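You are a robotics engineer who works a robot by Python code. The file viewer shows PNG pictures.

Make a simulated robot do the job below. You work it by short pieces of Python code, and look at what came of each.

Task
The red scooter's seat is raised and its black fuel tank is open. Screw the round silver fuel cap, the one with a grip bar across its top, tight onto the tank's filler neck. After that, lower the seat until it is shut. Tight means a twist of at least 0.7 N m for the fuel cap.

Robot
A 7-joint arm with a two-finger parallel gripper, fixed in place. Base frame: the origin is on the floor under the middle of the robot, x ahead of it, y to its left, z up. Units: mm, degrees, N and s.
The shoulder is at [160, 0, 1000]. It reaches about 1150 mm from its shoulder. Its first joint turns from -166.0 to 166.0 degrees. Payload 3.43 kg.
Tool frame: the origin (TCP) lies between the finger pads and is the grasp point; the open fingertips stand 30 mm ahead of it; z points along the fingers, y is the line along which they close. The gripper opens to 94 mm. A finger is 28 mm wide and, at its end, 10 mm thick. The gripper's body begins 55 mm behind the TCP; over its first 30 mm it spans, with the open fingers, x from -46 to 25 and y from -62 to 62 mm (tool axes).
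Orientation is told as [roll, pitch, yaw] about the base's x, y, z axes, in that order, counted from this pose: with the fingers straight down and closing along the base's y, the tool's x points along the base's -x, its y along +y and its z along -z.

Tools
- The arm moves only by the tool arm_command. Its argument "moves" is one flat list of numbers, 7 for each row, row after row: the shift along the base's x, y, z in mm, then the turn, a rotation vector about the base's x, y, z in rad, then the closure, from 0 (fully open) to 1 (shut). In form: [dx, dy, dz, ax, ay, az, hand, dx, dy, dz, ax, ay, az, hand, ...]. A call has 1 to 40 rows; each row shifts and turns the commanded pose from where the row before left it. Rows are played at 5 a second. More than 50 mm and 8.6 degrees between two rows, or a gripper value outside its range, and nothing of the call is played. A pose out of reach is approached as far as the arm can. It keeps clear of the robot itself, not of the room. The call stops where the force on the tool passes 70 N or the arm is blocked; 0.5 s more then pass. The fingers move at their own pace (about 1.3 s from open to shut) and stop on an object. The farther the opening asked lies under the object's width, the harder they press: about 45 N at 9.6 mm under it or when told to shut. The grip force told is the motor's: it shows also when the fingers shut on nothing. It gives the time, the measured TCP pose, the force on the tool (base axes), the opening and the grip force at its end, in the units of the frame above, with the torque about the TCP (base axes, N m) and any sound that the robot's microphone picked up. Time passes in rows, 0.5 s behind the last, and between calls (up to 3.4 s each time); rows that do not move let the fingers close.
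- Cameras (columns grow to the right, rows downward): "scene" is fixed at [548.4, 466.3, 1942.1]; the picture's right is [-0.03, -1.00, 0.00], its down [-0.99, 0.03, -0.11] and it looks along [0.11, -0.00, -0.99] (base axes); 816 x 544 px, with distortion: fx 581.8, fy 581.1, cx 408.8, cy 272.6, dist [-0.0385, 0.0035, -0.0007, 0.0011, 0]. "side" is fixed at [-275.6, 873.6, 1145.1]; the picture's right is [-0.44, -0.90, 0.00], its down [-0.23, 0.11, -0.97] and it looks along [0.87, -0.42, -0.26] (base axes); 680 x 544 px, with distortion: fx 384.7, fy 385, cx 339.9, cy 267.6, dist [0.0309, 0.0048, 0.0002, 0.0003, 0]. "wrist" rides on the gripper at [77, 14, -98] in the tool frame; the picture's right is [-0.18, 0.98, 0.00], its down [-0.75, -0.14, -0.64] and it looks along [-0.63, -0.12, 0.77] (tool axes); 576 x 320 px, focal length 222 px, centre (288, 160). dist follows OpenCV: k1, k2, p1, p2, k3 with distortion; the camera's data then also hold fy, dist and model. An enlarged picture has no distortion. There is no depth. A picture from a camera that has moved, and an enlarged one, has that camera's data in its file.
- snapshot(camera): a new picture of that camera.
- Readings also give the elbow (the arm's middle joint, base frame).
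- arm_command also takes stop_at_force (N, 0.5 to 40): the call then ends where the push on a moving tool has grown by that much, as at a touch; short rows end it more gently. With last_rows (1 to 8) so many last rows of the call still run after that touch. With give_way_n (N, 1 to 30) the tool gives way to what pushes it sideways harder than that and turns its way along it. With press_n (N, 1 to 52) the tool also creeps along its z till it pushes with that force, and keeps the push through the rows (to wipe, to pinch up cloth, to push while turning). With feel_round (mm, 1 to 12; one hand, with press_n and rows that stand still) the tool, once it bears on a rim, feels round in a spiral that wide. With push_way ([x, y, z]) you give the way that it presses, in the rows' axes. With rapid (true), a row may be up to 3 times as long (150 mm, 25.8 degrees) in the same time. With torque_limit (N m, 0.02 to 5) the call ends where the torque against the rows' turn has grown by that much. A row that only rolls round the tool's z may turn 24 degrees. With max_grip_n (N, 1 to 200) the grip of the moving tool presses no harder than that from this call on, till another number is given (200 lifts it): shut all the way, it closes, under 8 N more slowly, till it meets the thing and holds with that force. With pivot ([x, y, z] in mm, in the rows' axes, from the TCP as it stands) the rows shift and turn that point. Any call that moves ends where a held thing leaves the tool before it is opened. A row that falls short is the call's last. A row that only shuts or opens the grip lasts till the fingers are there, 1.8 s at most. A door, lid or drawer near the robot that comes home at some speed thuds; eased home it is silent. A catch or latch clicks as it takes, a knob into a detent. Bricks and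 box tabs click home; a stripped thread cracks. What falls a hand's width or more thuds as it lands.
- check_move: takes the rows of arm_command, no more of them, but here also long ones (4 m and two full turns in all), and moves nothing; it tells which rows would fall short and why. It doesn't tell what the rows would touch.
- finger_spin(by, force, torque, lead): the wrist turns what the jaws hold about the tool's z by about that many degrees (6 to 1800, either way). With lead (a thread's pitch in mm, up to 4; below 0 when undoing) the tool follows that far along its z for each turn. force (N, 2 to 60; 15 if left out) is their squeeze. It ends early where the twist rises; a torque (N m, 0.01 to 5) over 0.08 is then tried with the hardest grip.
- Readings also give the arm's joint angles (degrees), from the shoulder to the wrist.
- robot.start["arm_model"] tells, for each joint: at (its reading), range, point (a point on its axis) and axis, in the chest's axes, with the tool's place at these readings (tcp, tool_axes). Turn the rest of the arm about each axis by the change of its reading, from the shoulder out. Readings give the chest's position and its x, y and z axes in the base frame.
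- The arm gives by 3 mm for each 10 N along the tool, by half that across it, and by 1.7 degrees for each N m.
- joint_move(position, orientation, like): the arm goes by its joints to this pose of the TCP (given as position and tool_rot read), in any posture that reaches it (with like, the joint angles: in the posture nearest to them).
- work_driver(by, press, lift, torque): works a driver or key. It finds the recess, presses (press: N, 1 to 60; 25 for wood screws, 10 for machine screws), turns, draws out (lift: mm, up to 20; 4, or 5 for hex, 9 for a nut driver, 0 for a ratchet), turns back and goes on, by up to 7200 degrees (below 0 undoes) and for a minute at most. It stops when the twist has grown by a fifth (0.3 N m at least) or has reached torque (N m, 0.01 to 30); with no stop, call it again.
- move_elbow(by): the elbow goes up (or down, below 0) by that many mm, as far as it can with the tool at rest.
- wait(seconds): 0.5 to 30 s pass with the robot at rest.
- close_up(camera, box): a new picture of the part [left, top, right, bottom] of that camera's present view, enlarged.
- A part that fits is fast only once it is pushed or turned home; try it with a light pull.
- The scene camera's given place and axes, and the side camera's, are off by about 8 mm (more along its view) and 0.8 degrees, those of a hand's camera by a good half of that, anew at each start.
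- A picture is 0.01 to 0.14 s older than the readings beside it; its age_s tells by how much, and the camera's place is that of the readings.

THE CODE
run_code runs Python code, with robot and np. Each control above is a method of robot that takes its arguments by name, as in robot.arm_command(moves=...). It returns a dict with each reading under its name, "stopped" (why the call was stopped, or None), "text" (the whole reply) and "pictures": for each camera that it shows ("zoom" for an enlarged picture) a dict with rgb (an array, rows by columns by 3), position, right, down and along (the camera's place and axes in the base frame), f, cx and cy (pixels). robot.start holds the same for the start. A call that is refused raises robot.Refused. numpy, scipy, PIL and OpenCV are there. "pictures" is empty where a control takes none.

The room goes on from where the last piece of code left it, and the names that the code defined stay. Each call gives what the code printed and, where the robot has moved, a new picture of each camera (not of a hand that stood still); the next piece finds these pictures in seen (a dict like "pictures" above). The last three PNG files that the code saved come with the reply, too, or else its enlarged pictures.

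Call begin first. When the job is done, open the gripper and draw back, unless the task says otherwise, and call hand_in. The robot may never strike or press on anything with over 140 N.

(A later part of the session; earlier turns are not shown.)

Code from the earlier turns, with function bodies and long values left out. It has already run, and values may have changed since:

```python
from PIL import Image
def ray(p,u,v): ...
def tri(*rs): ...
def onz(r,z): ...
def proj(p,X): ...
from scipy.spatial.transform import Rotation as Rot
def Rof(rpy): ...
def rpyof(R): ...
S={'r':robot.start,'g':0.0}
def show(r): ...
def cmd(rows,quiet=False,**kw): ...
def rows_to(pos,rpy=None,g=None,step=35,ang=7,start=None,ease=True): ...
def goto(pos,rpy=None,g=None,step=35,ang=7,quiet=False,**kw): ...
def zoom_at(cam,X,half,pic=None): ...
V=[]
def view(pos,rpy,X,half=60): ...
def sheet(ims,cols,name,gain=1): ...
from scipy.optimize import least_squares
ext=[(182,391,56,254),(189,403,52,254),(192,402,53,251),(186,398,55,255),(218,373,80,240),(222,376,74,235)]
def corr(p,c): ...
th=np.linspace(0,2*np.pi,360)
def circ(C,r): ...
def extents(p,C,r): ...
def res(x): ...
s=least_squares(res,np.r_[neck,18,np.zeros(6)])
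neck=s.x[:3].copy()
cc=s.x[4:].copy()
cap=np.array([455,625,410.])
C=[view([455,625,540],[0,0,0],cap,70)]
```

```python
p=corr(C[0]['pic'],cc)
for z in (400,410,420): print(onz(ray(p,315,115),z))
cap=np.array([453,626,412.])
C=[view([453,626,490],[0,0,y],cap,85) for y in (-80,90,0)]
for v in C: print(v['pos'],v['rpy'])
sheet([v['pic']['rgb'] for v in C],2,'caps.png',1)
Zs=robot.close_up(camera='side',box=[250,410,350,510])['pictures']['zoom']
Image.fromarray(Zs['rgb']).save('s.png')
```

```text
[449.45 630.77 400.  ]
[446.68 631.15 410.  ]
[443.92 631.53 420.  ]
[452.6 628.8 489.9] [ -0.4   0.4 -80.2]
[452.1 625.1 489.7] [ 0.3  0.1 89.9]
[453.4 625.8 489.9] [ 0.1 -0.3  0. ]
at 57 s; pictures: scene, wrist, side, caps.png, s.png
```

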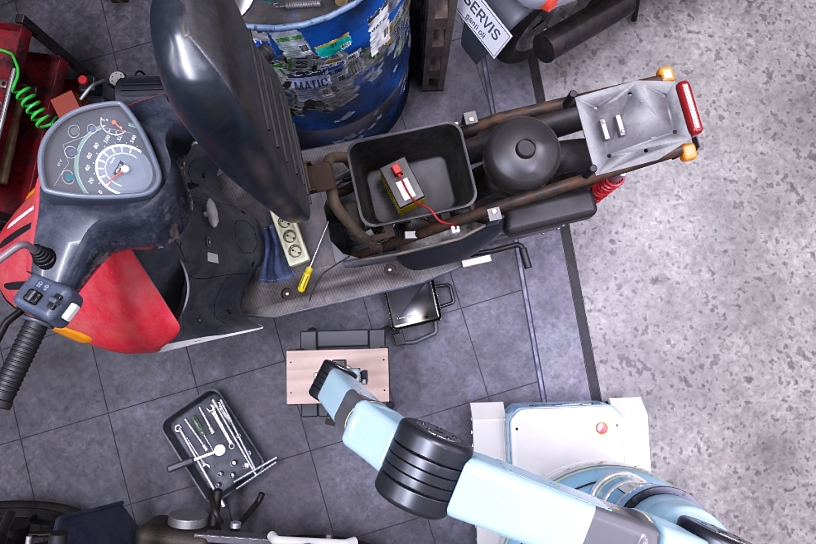

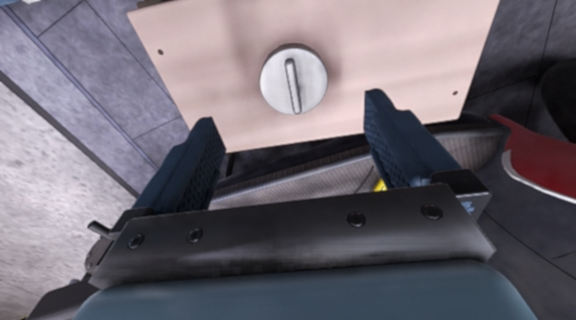

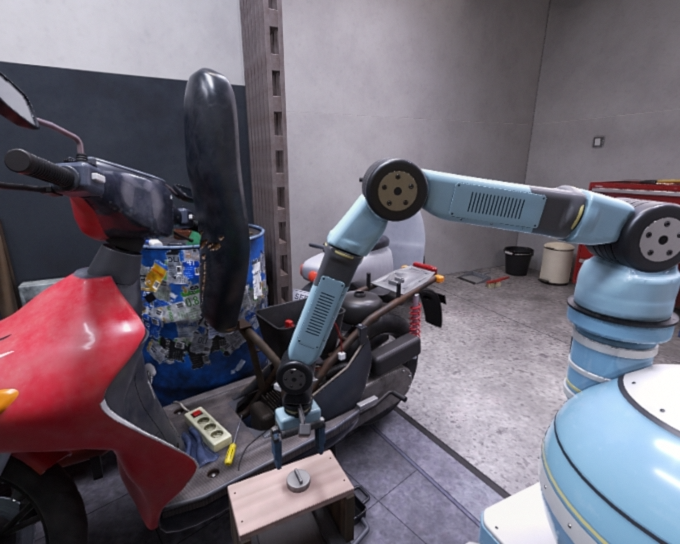

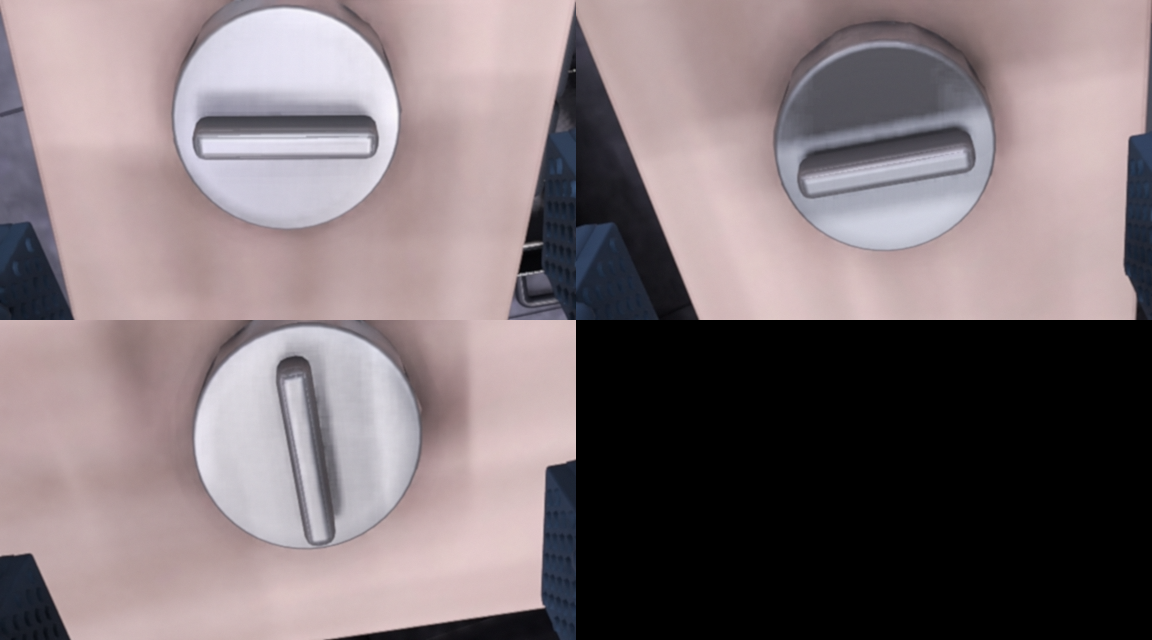

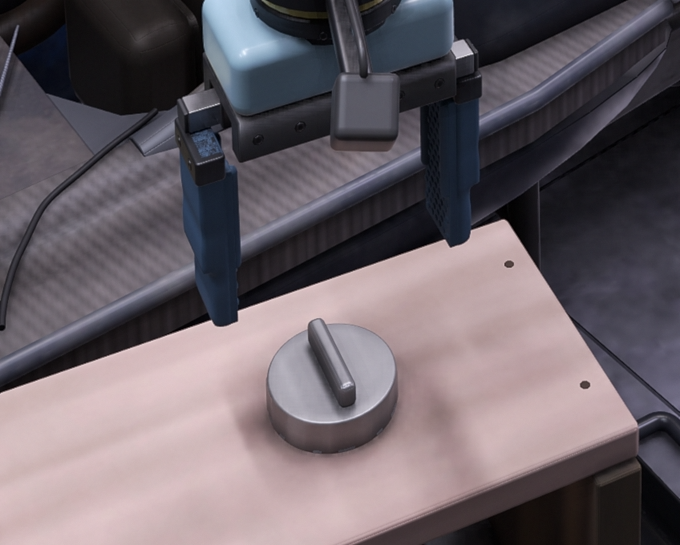

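```python
extc=[(173,400,5,229),(776-576,995-576,39,251),(194,422,3,229)]
def resc(x): return np.concatenate([extents(corr(v['pic'],cc),x[:3],x[3])-e for v,e in zip(C,extc)])
s=least_squares(resc,np.r_[cap,28]);print(s.x,s.fun)
cap=s.x[:3].copy();capr=s.x[3]
r=goto([cap[0],cap[1],cap[2]+45],[0,0,0],step=15)
Zs=robot.close_up(camera='side',box=[250,420,350,520])['pictures']['zoom']
```

```text
[450.27 630.03 403.63  28.38] [-4.38 -3.58 -2.07 -2.43 -2.84 -2.48  1.32 -0.88 -2.66 -1.25  1.86  1.66]
{'t': 58.3, 'position': [449.3, 629.3, 448.2], 'tool_rot': [-0.1, 0.1, 0.0], 'wrist_force': [0.6, 0.1, 0.1], 'moment': [0.03, -0.02, 0.02], 'finger_gap': 94.0, 'finger_force': 0.0, 'joint angles': [-66.2, 79.0, -1.3, 80.3, 4.2, 20.8, 62.0], 'elbow': [361.8, 453.6, 1054.5], 'stopped': None}
  > joints allow a turn about the tool's z of: [150.0, -280.0]
at 58 s; pictures: scene, wrist, side, 076_zoom.png
```

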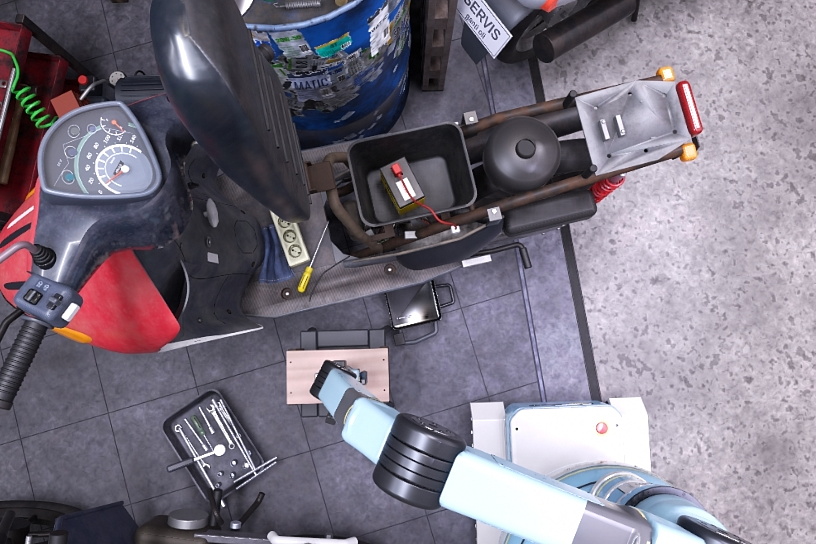

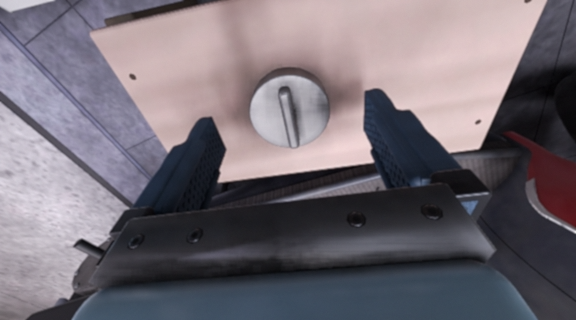

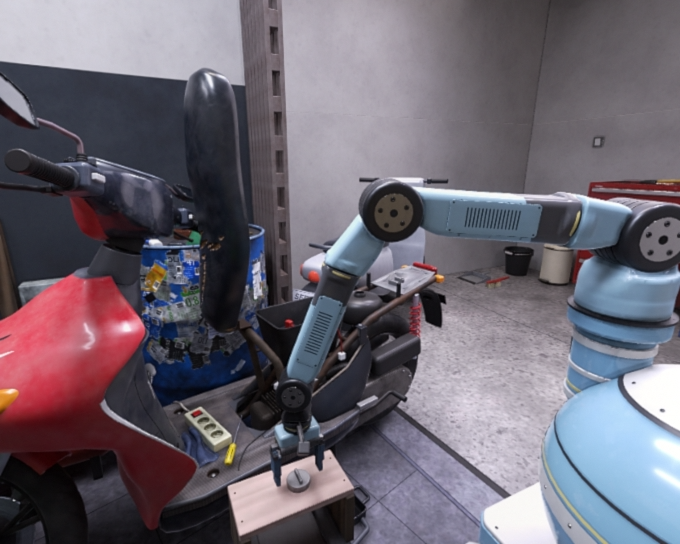

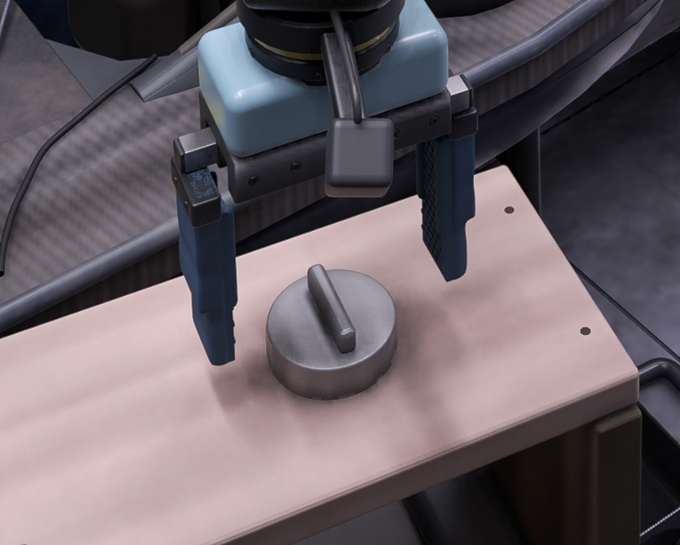

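```python
r=cmd([[0.8/4,0.7/4,-4,0,0,0,0]]*4+[[0,0,-2,0,0,0,0]]*14,stop_at_force=3)
Zs=robot.close_up(camera='side',box=[250,430,350,520])['pictures']['zoom']
Zw=robot.close_up(camera='wrist',box=[180,60,400,182])['pictures']['zoom']
```

```text
{'t': 61.0, 'position': [450.5, 632.2, 421.9], 'tool_rot': [-0.1, 0.1, 0.0], 'wrist_force': [-0.3, 0.4, 2.4], 'moment': [-0.01, -0.02, 0.03], 'finger_gap': 94.0, 'finger_force': 0.0, 'joint angles': [-66.1, 82.0, -1.4, 77.3, 4.3, 20.8, 61.9], 'elbow': [364.4, 454.9, 1026.6], 'stopped': "stopped in row 11: the force on the tool changed by as much as was asked; the commanded pose now lies on the row's line, as far along as the tool got"}
  > joints allow a turn about the tool's z of: [150.0, -280.0]
  > stopped in row 11: the force on the tool changed by as much as was asked; the commanded pose now lies on the row's line, as far along as the tool got
at 61 s; pictures: scene, wrist, side, 079_zoom.png, 080_zoom.png
```

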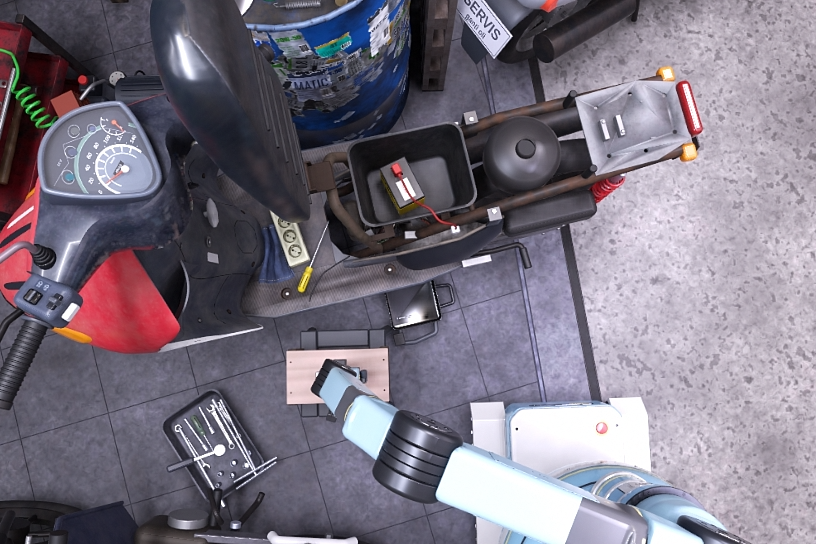

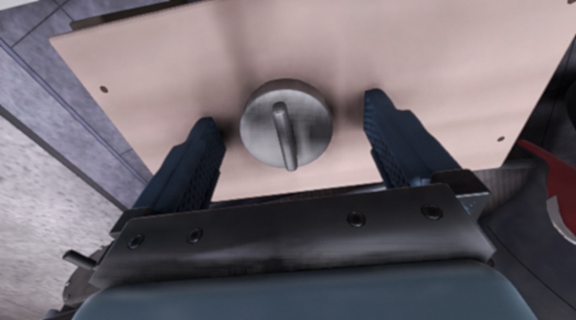

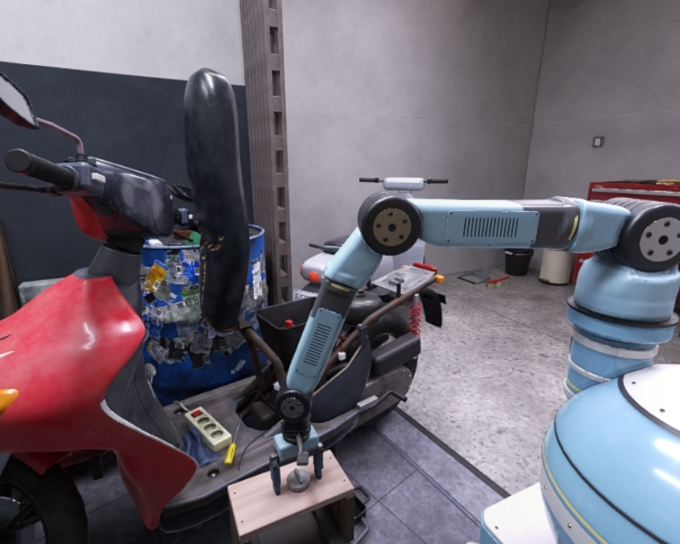

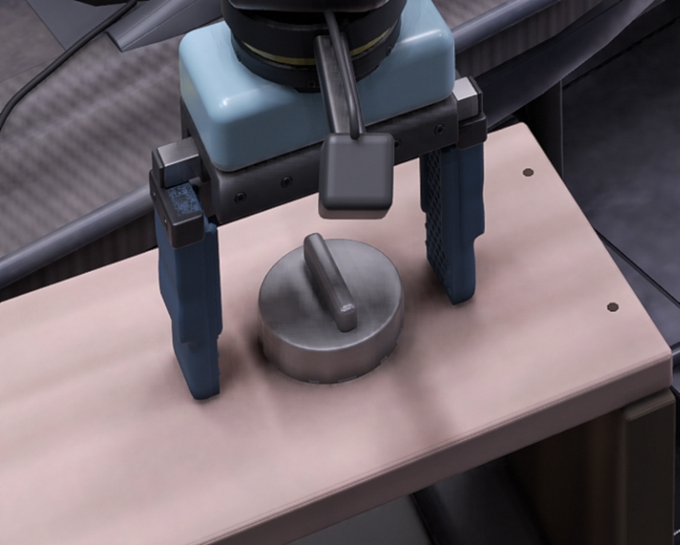

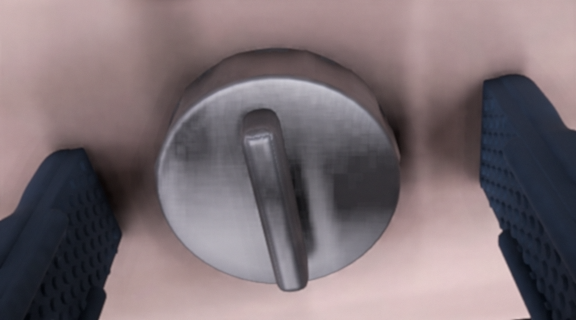

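```python
Cl=dict(pic=Zw)
extl=(157,400,76,284)
def resj(x):
    n,c,k=x[:4],x[4:8],x[8:]
    o=[(extents(corr(v['pic'],k),n[:3],n[3])-e)/2. for v,e in zip(V,ext)]
    o+=[(extents(corr(v['pic'],k),c[:3],c[3])-e)/2. for v,e in zip(C+[Cl],extc+[extl])]
    return np.r_[np.concatenate(o),k[:3]/3,k[3:]/0.4,(c[2]-409)/1.]
s=least_squares(resj,np.r_[neck,19.5,cap,28,cc]);print(s.x,s.fun)
print(np.sqrt(np.diag(np.linalg.inv(s.jac.T@s.jac))))
neck=s.x[:3].copy();cap=s.x[4:7].copy();capr=s.x[7];cc=s.x[8:].copy()
# fingertip corner check
p=corr(Zw,cc);P0=np.array(r['position']);R=Rof(r['tool_rot'])
for t in ([14,47,30],[-14,47,30],[14,-47,30],[-14,-47,30]): print(t,proj(p,P0+R@t))
```

```text
[976.9  175.52 644.83  19.18 450.29 629.89 408.71  27.88   0.61   3.84
   0.26   0.11  -0.35  -0.3 ] [ 1.08  1.15 -1.33 -0.39  0.57 -0.67 -1.03 -0.96  0.14 -0.71  1.04  1.13
  1.84  1.73  0.69  1.37  0.55  0.24 -0.81  0.06 -0.39 -0.52 -0.02  0.11
 -1.92 -1.49 -0.86 -0.88 -1.07 -0.81  0.53 -0.31 -1.13 -0.35  0.9   1.03
  0.05 -0.08  0.22 -0.4   0.2   1.28  0.09  0.29 -0.87 -0.76 -0.29]
[0.12 0.12 1.13 0.2  0.21 0.19 0.96 0.32 0.73 0.8  1.85 0.21 0.28 0.31]
[14, 47, 30] [[479.51  70.14]]
[-14, 47, 30] [[476.47 174.27]]
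[14, -47, 30] [[ 91.93 137.52]]
[-14, -47, 30] [[131.14 226.97]]
at 61 s; pictures: none, as the robot has not moved
```

```python
r=cmd([[0,0,3.2,0,0,0,0],[0,-1.5,0,0,0,0,0.25],[0,0,0,0,0,0,0.25],[0,0,0,0,0,0,0.25]])
```

```text
{'t': 61.9, 'position': [451.3, 629.9, 424.5], 'tool_rot': [-0.1, 0.1, 0.0], 'wrist_force': [0.1, 0.2, -0.7], 'moment': [0.01, 0.03, -0.04], 'finger_gap': 70.7, 'finger_force': 0.0, 'joint angles': [-66.0, 81.5, -1.4, 77.9, 4.3, 20.6, 61.8], 'elbow': [364.5, 457.5, 1028.1], 'stopped': None}
  > mean force: [0.03, -0.21, -0.18]
  > joints allow a turn about the tool's z of: [150.0, -280.0]
at 62 s; pictures: scene, wrist, side
```

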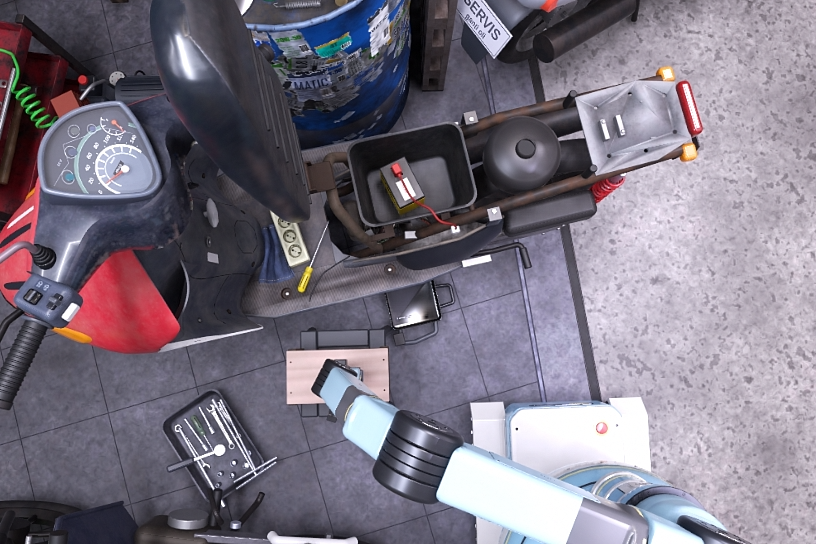

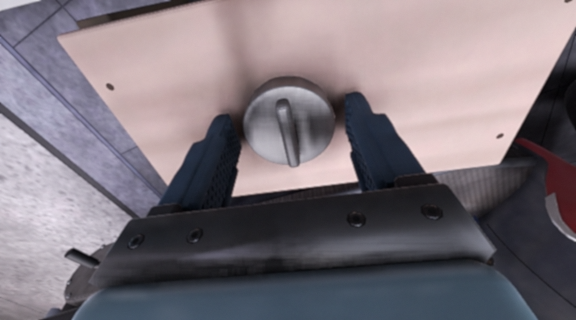

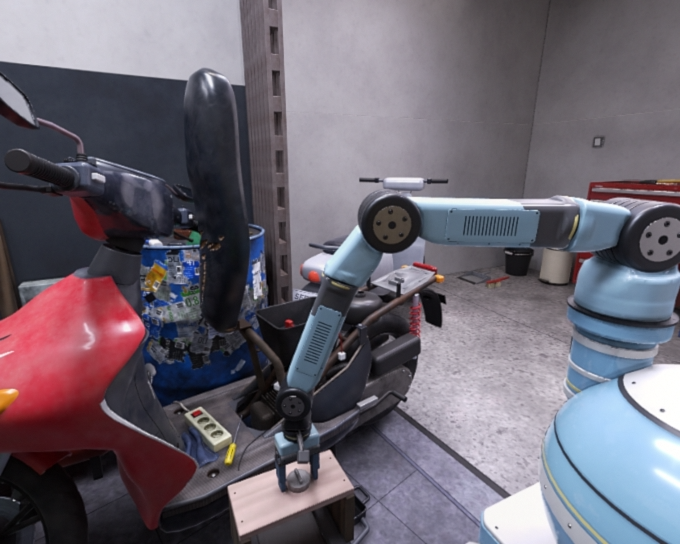

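```python
r=cmd([[-1.0,0,0,0,0,0,0.25],[0,0,0,0,0,0,0.25]],quiet=True);print(r['position'])
r=cmd([[0,0,0,0,0,0,0.35],[0,0,0,0,0,0,0.42],[0,0,0,0,0,0,0.48],[0,0,0,0,0,0,0.6],[0,0,0,0,0,0,1],[0,0,0,0,0,0,1]])
grip_pose=(np.array(r['position']),r['tool_rot'])
Za=robot.close_up(camera='wrist',box=[200,65,380,165])['pictures']['zoom']
r=cmd([[0,0,5,0,0,0,1],[0,0,15,0,0,0,1],[0,0,20,0,0,0,1],[0,0,10,0,0,0,1],[0,0,0,0,0,0,1],[0,0,0,0,0,0,1]])
Zb=robot.close_up(camera='wrist',box=[200,65,380,165])['pictures']['zoom']
Zs=robot.close_up(camera='side',box=[250,410,350,500])['pictures']['zoom']
```

```text
[448.8, 628.5, 426.4]
{'t': 64.4, 'position': [450.0, 628.0, 425.7], 'tool_rot': [-0.2, 0.2, 0.0], 'wrist_force': [1.1, -0.3, 2.6], 'moment': [-0.02, -0.04, 0.05], 'finger_gap': 54.8, 'finger_force': 43.7, 'joint angles': [-66.1, 81.5, -1.4, 78.1, 4.4, 20.7, 61.8], 'elbow': [361.8, 458.8, 1031.3], 'stopped': None}
  > mean force: [0.46, 0.25, 1.24]
  > joints allow a turn about the tool's z of: [150.0, -280.0]
{'t': 65.7, 'position': [452.7, 627.7, 475.4], 'tool_rot': [-0.1, 0.2, 0.0], 'wrist_force': [0.6, 0.6, -0.5], 'moment': [-0.02, -0.01, 0.01], 'finger_gap': 54.8, 'finger_force': 44.0, 'joint angles': [-66.1, 76.1, -1.4, 82.7, 4.5, 21.5, 61.5], 'elbow': [363.5, 452.0, 1074.6], 'stopped': None}
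  > mean force: [-0.02, 0.09, -0.47]
  > joints allow a turn about the tool's z of: [150.0, -280.0]
at 66 s; pictures: scene, wrist, side, 086_zoom.png, 088_zoom.png, 089_zoom.png
```

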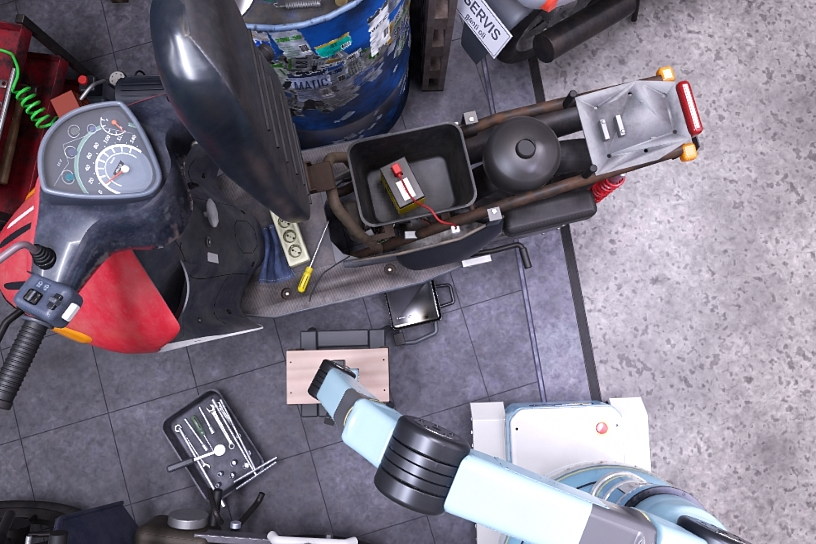

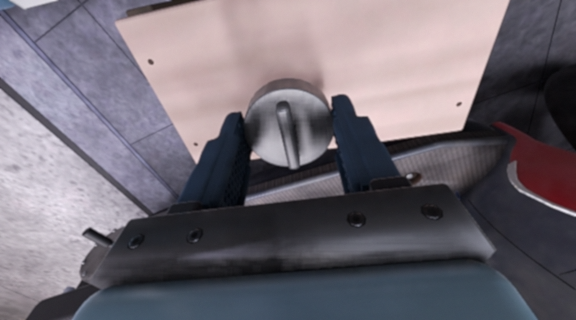

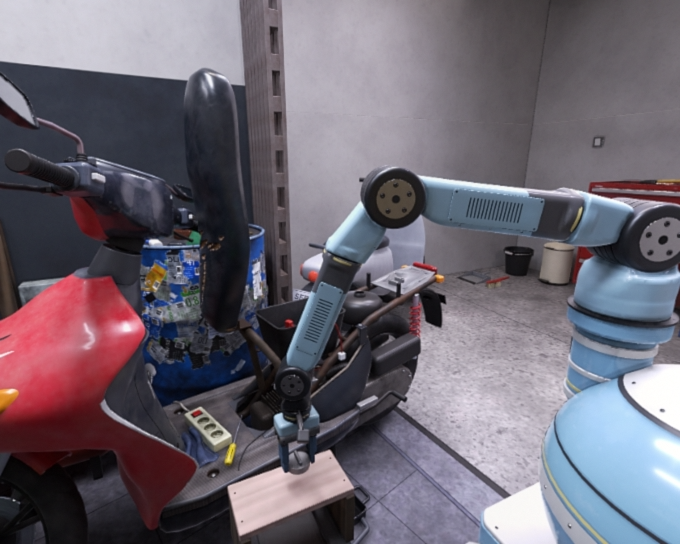

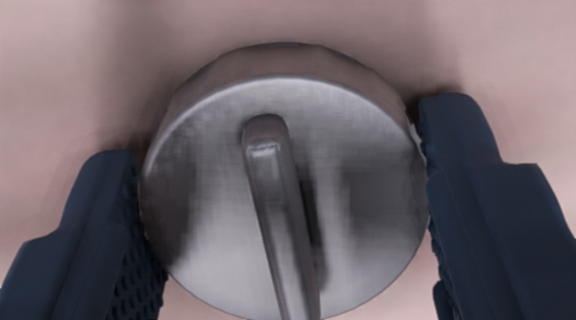

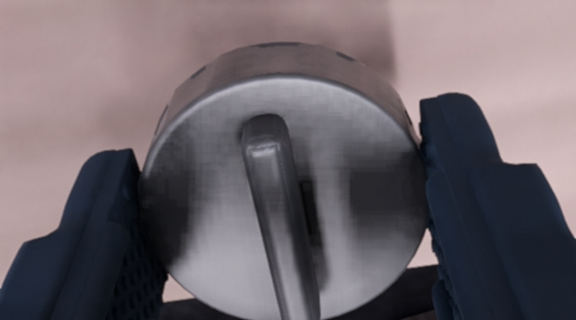

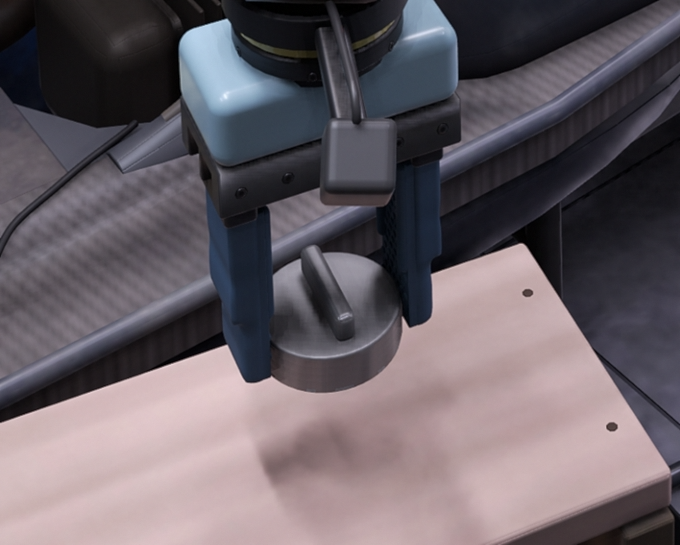

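```python
goto([470,560,760],[0,0,0],quiet=True,step=30)
goto([750,280,880],[0,0,0],quiet=True,step=30)
goto([976.9,175.5,780],[0,0,75],quiet=True,step=30)
r=goto([976.9,175.5,715],[0,0,150],step=20)
Zb=robot.close_up(camera='wrist',box=[180,55,400,177])['pictures']['zoom']
Zs=robot.close_up(camera='side',box=[320,245,400,309])['pictures']['zoom']
Zc=robot.close_up(camera='scene',box=[470,100,590,180])['pictures']['zoom']
```

```text
{'t': 78.9, 'position': [975.4, 176.4, 714.1], 'tool_rot': [0.1, -0.1, 149.8], 'wrist_force': [-0.6, 0.0, -1.5], 'moment': [0.01, -0.01, -0.05], 'finger_gap': 54.8, 'finger_force': 43.9, 'joint angles': [2.6, 68.5, 30.0, 65.2, -34.7, 54.8, -118.7], 'elbow': [636.9, -0.2, 1147.9], 'stopped': None}
  > joints allow a turn about the tool's z of: [340.0, -60.0]
at 79 s; pictures: scene, wrist, side, 095_zoom.png, 096_zoom.png, 097_zoom.png
```

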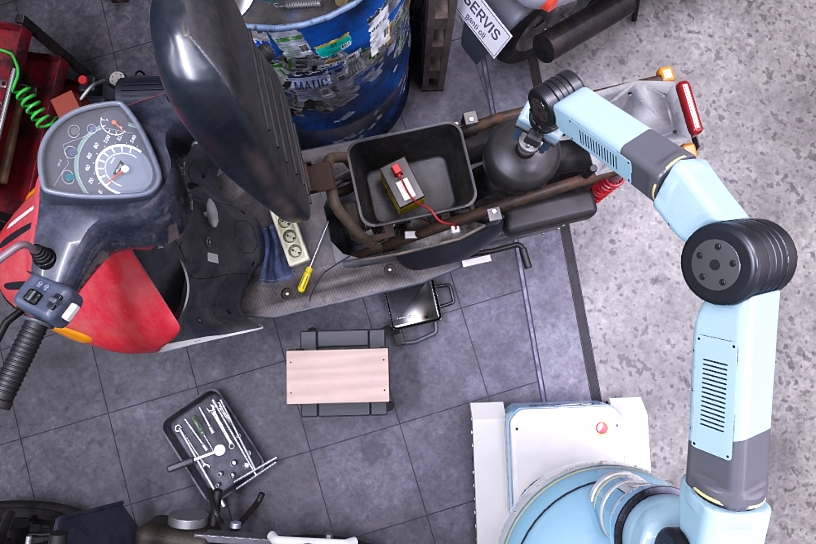

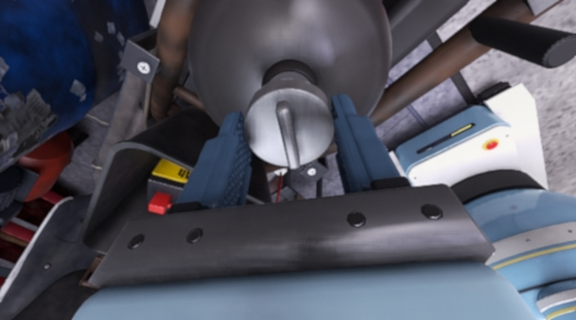

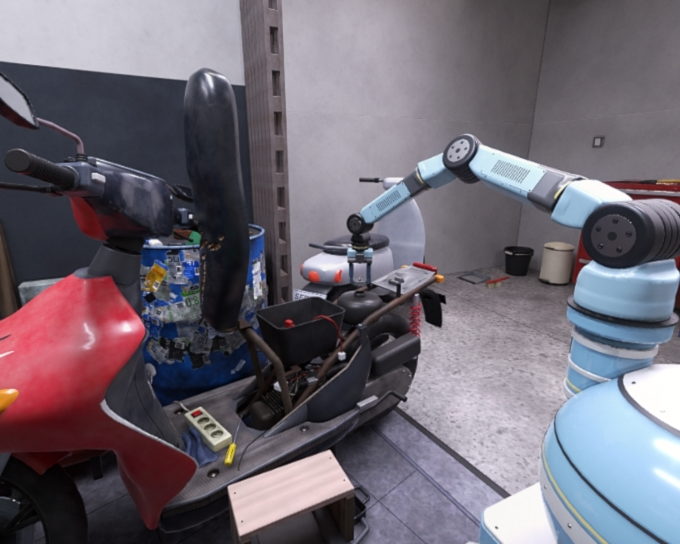

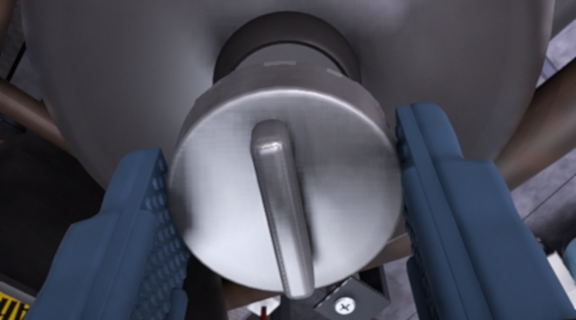

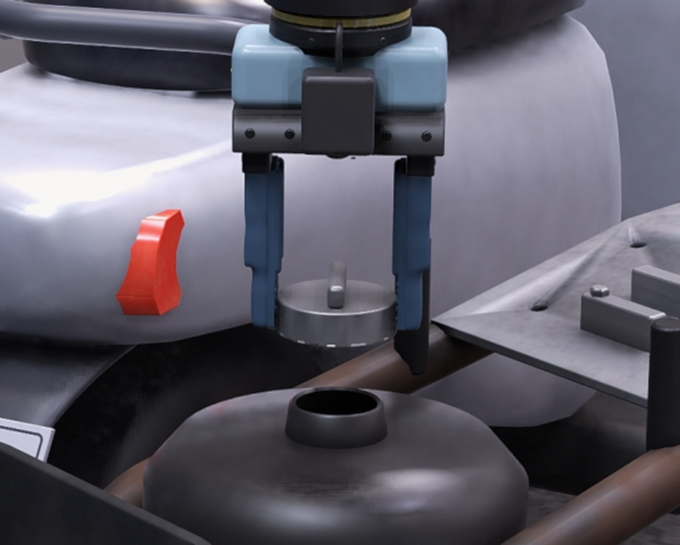

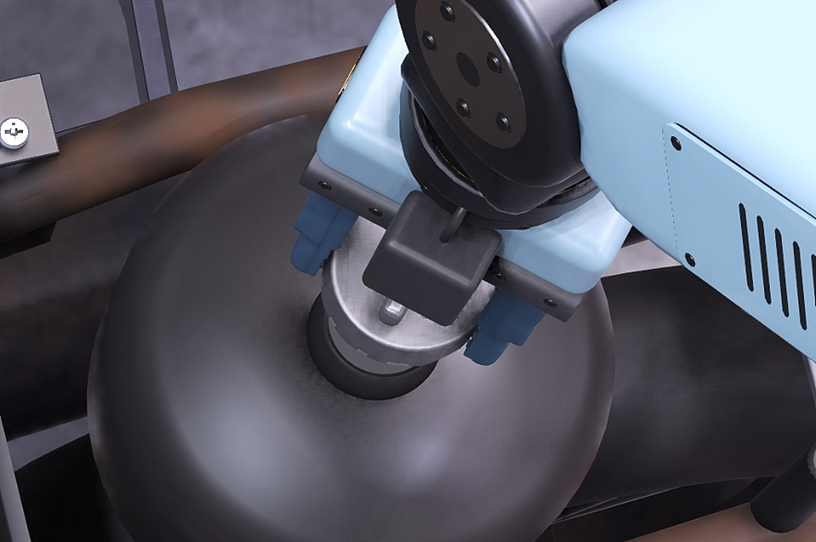

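```python
p=corr(Zb,cc);P0=np.array(r['position']);R=Rof(r['tool_rot'])
s=least_squares(lambda x:extents(p,[x[0],x[1],P0[2]-17],capr)-np.array([168,402,88,293]),P0[:2]);print(s.x-P0[:2],s.fun)
s=least_squares(lambda x:extents(p,x,capr)-np.array([168,402,88,293]),P0);print(s.x-P0,s.fun)
r=goto([976.9,175.5,692],[0,0,150],step=8)
r=cmd([[0,0,0,0,0,0,1]]*3)
Zs=robot.close_up(camera='side',box=[320,245,400,309])['pictures']['zoom']
Zc=robot.close_up(camera='scene',box=[470,100,590,180])['pictures']['zoom']
```

```text
[-0.21  0.49] [-1.09  1.08  1.5  -2.09]
[ -0.11   0.41 -16.73] [-1.34  1.34  1.39 -1.8 ]
{'t': 80.4, 'position': [977.1, 174.4, 692.5], 'tool_rot': [0.1, -0.1, 149.7], 'wrist_force': [0.0, -0.1, 0.1], 'moment': [0.05, -0.01, 0.02], 'finger_gap': 54.8, 'finger_force': 44.1, 'joint angles': [2.3, 70.4, 29.5, 64.2, -35.1, 53.8, -118.8], 'elbow': [641.4, 0.2, 1133.0], 'stopped': None}
  > joints allow a turn about the tool's z of: [340.0, -60.0]
{'t': 81.1, 'position': [977.3, 174.5, 692.6], 'tool_rot': [0.1, -0.1, 149.8], 'wrist_force': [-0.7, -0.4, -0.9], 'moment': [0.01, 0.03, 0.0], 'finger_gap': 54.8, 'finger_force': 43.9, 'joint angles': [2.3, 70.4, 29.5, 64.1, -35.1, 53.9, -118.8], 'elbow': [641.4, 0.2, 1133.0], 'stopped': None}
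  > mean force: [0.22, 0.05, -1.11]
  > joints allow a turn about the tool's z of: [340.0, -60.0]
at 81 s; pictures: scene, wrist, side, 101_zoom.png, 102_zoom.png
```

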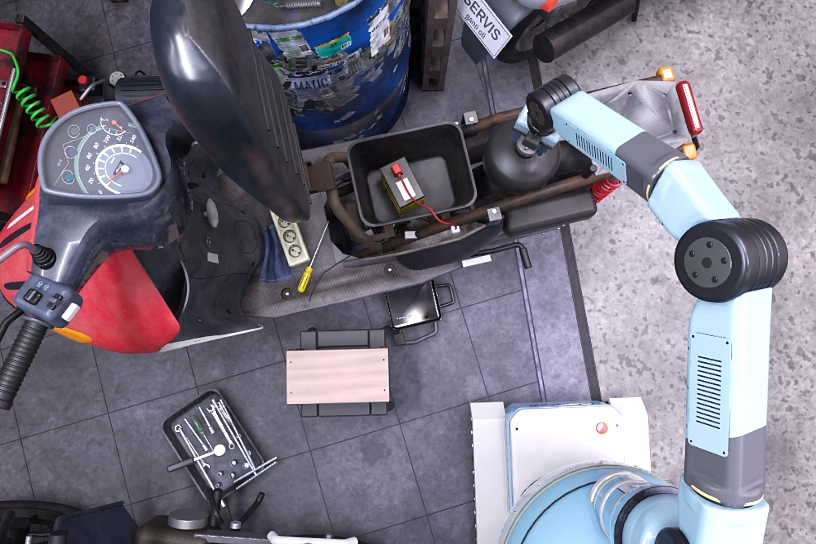

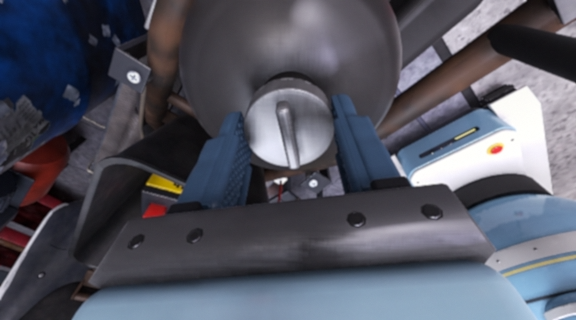

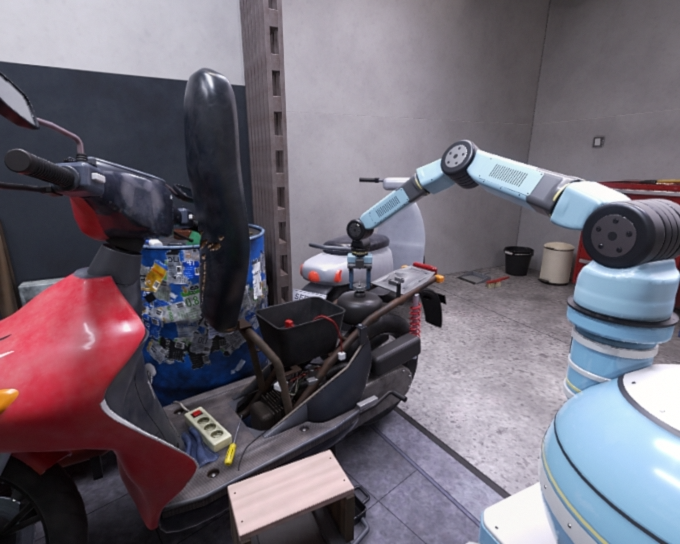

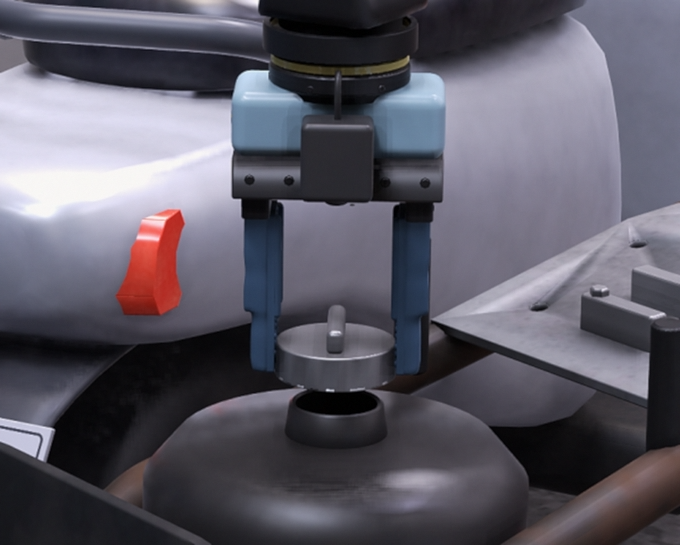

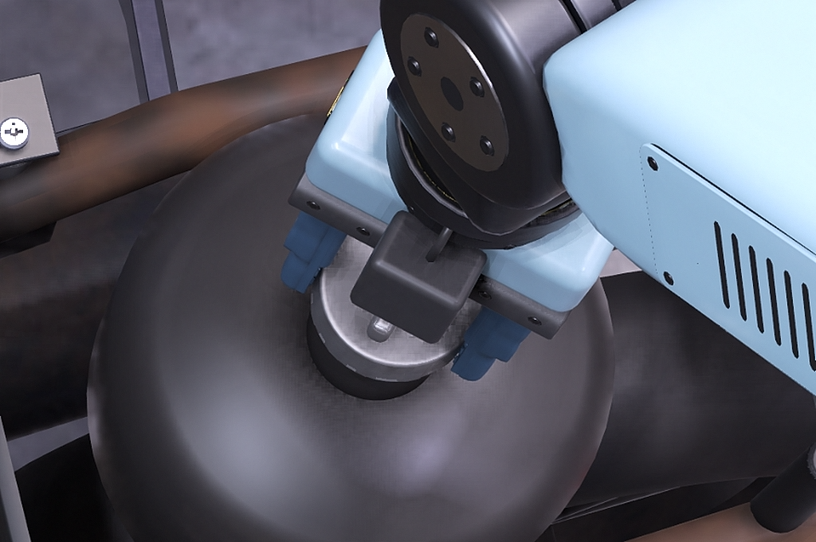

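```python
r=cmd([[-0.1,0.25,-3,0,0,0,1]]*3+[[0,0,-1.5,0,0,0,1]]*16,stop_at_force=5)
Zs=robot.close_up(camera='side',box=[320,245,400,309])['pictures']['zoom']
Zb=robot.close_up(camera='wrist',box=[180,55,400,177])['pictures']['zoom']
```

```text
{'t': 84.8, 'position': [976.1, 175.3, 670.1], 'tool_rot': [0.1, 0.1, 150.3], 'wrist_force': [-2.3, -0.5, 1.4], 'moment': [-0.04, 0.09, 0.02], 'finger_gap': 54.8, 'finger_force': 43.3, 'joint angles': [1.9, 72.0, 29.0, 63.8, -35.7, 52.4, -119.0], 'elbow': [643.9, 3.3, 1117.4], 'stopped': "stopped in row 16: the force on the tool changed by as much as was asked; the commanded pose now lies on the row's line, as far along as the tool got"}
  > joints allow a turn about the tool's z of: [340.0, -60.0]
  > stopped in row 16: the force on the tool changed by as much as was asked; the commanded pose now lies on the row's line, as far along as the tool got
at 85 s; pictures: scene, wrist, side, 105_zoom.png, 106_zoom.png
```

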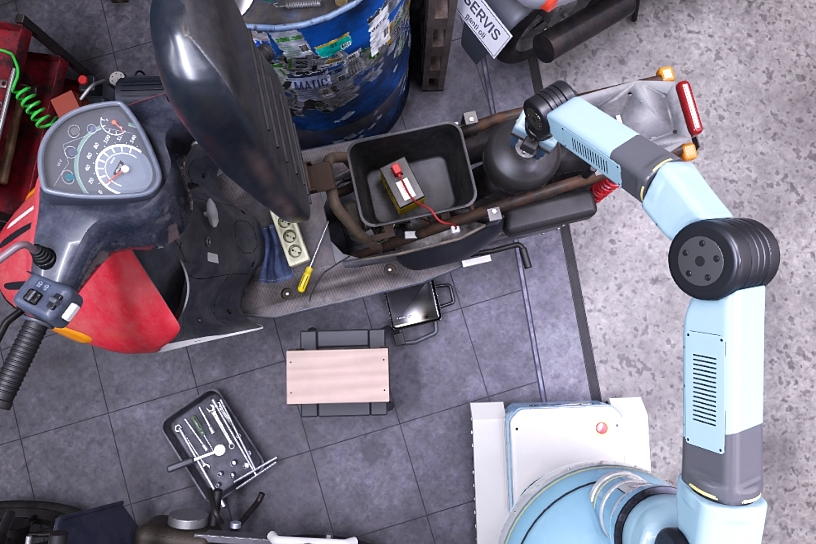

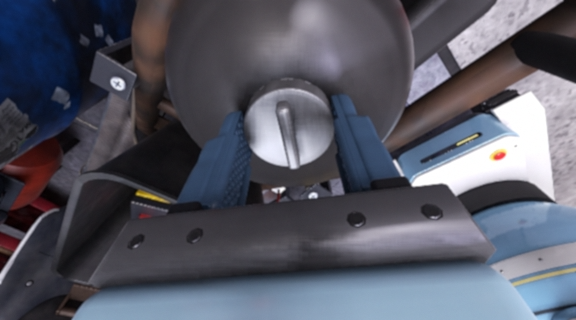

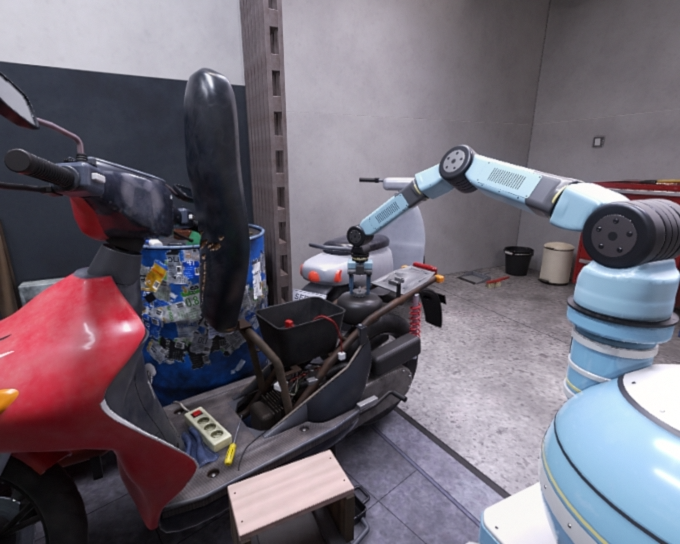

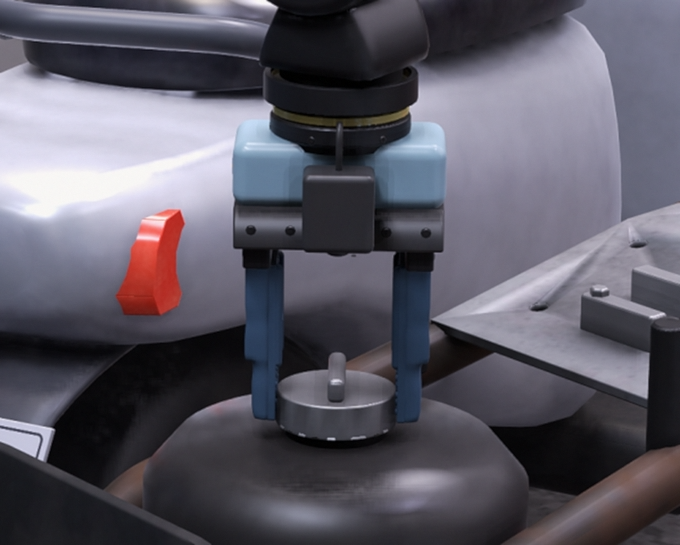

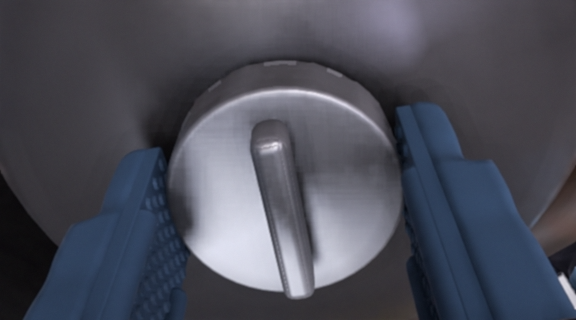

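```python
r=cmd([[0,0,0,0,0,0,1]]*5,press_n=8)
for i in range(3):
    r=cmd([[0,0,0,0,0,np.radians(-5),1]]*12,press_n=8,torque_limit=0.4)
    if r['stopped']: break
Zs=robot.close_up(camera='side',box=[320,245,400,309])['pictures']['zoom']
Zb=robot.close_up(camera='wrist',box=[180,55,400,177])['pictures']['zoom']
```

```text
{'t': 85.9, 'position': [976.1, 175.3, 670.1], 'tool_rot': [0.1, 0.1, 150.3], 'wrist_force': [-3.9, -1.4, 7.1], 'moment': [-0.03, 0.13, 0.01], 'finger_gap': 54.8, 'finger_force': 43.9, 'joint angles': [1.9, 72.0, 29.0, 63.7, -35.7, 52.4, -119.0], 'elbow': [643.9, 3.3, 1117.4], 'stopped': None}
  > mean force: [-3.47, -0.36, 5.71]
  > joints allow a turn about the tool's z of: [340.0, -60.0]
{'t': 88.7, 'position': [976.5, 175.5, 665.4], 'tool_rot': [0.1, 0.2, 90.3], 'wrist_force': [-5.4, -2.2, 7.1], 'moment': [0.0, 0.04, 0.04], 'finger_gap': 54.1, 'finger_force': 42.2, 'joint angles': [-3.8, 70.1, 16.9, 63.5, -21.5, 49.3, -66.1], 'elbow': [640.3, 42.1, 1130.1], 'stopped': None}
  > joints allow a turn about the tool's z of: [280.0, -120.0]
{'t': 91.5, 'position': [976.8, 176.1, 663.9], 'tool_rot': [0.0, 0.3, 30.4], 'wrist_force': [-5.6, -2.1, 8.3], 'moment': [-0.03, 0.05, 0.05], 'finger_gap': 54.1, 'finger_force': 41.9, 'joint angles': [-9.9, 69.2, 4.6, 63.3, -5.9, 48.0, -14.9], 'elbow': [637.2, 87.8, 1138.2], 'stopped': None}
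  > joints allow a turn about the tool's z of: [220.0, -180.0]
{'t': 94.2, 'position': [976.8, 176.2, 663.4], 'tool_rot': [0.0, 0.3, -17.6], 'wrist_force': [-4.7, -1.6, 2.8], 'moment': [0.07, 0.0, -0.58], 'finger_gap': 54.1, 'finger_force': 42.1, 'joint angles': [-14.8, 69.2, -5.3, 63.4, 6.9, 48.0, 25.9], 'elbow': [627.3, 118.6, 1135.8], 'stopped': 'stopped in row 11: the torque grew by the amount asked; the commanded pose is now the measured one'}
  > joints allow a turn about the tool's z of: [170.0, -230.0]
  > stopped in row 11: the torque grew by the amount asked; the commanded pose is now the measured one
at 94 s; pictures: scene, wrist, side, 112_zoom.png, 113_zoom.png
```

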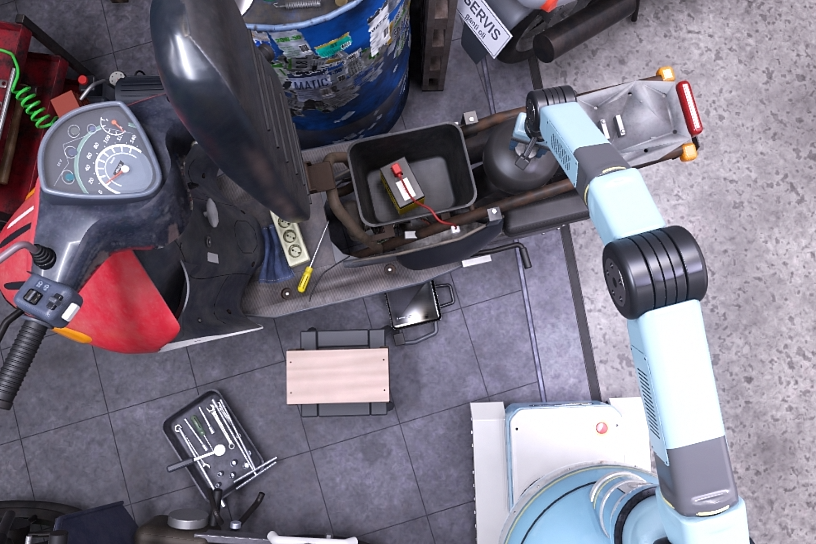

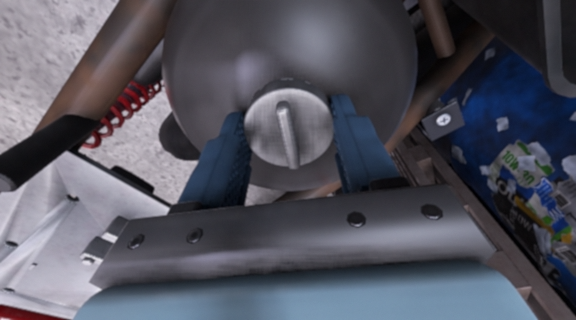

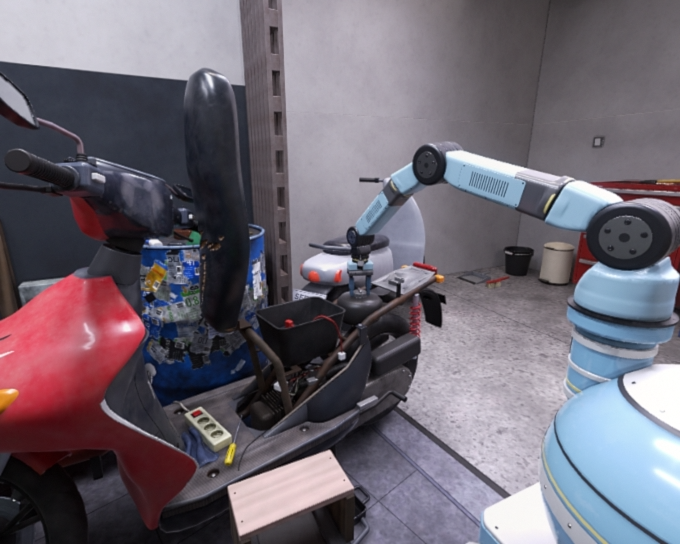

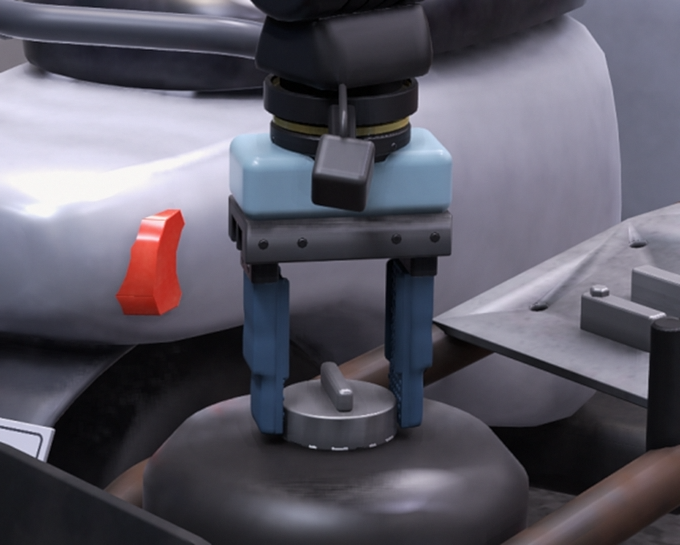

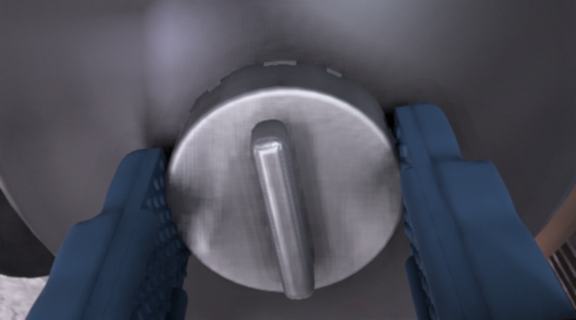

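```python
log=[]
for i in range(16):
    r=cmd([[0,0,0,0,0,np.radians(-0.5),1],[0,0,0,0,0,0,1]],quiet=True)
    print(i,r['position'],r['tool_rot'],r['wrist_force'],r['moment'],r['finger_gap'],[l for l in r['text'].split('\n') if 'sound' in l or 'heard' in l])
    if r['moment'][2]>0.9 or r['stopped']: break
Zs=robot.close_up(camera='side',box=[335,270,385,310])['pictures']['zoom']
Zb=robot.close_up(camera='wrist',box=[180,55,400,177])['pictures']['zoom']
```

```text
0 [976.8, 176.2, 663.4] [0.0, 0.3, -17.6] [-4.3, -1.8, 2.0] [-0.03, 0.04, -0.23] 54.1 []
1 [976.8, 176.2, 663.4] [0.0, 0.3, -17.7] [-3.7, -1.9, 0.0] [0.0, -0.01, -0.02] 54.1 []
2 [976.8, 176.2, 663.4] [0.0, 0.3, -17.7] [-4.3, -2.0, -0.3] [0.01, -0.05, 0.3] 54.1 []
3 [976.8, 176.2, 663.4] [0.0, 0.2, -17.8] [-3.9, -1.2, 0.1] [0.05, 0.05, 0.49] 54.1 []
4 [976.8, 176.2, 663.4] [0.0, 0.3, -18.1] [0.4, -1.0, -0.1] [0.02, 0.01, 0.69] 54.1 []
5 [976.8, 176.2, 663.4] [-0.1, 0.3, -18.4] [-2.4, -2.3, 0.8] [0.02, -0.03, 0.7] 54.1 []
6 [976.8, 176.2, 663.4] [0.0, 0.4, -18.7] [-1.9, -1.5, 1.1] [0.03, -0.03, 0.67] 54.1 []
7 [976.8, 176.2, 663.4] [-0.1, 0.4, -19.5] [-2.8, -2.2, 1.1] [-0.01, -0.02, 0.7] 54.1 []
8 [976.8, 176.2, 663.4] [0.0, 0.3, -19.7] [1.7, -1.7, 3.0] [0.03, 0.0, 0.69] 54.1 []
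9 [976.8, 176.2, 663.4] [0.0, 0.4, -20.3] [-3.2, -2.1, 2.9] [-0.02, -0.02, 0.72] 54.1 []
10 [976.8, 176.2, 663.4] [0.0, 0.3, -20.6] [-1.9, -0.3, 2.2] [-0.1, 0.03, 0.74] 54.1 []
11 [976.8, 176.2, 663.4] [-0.1, 0.4, -21.3] [-1.7, -2.4, 2.9] [0.01, -0.03, 0.84] 54.3 []
12 [976.8, 176.2, 663.4] [-0.1, 0.4, -21.7] [-3.2, -0.9, 2.5] [-0.01, -0.02, 0.86] 54.4 []
13 [976.9, 176.2, 663.4] [-0.1, 0.4, -22.1] [-2.3, -1.5, 1.8] [0.03, -0.05, 0.89] 54.4 []
14 [976.9, 176.2, 663.4] [-0.1, 0.4, -22.3] [-2.8, -1.2, 1.4] [0.06, -0.03, 0.85] 54.4 []
15 [977.0, 176.0, 664.0] [-0.1, 0.4, -22.8] [-2.4, -0.3, 1.5] [0.03, -0.05, 0.9] 54.2 []
at 102 s; pictures: scene, wrist, side, 131_zoom.png, 132_zoom.png
```

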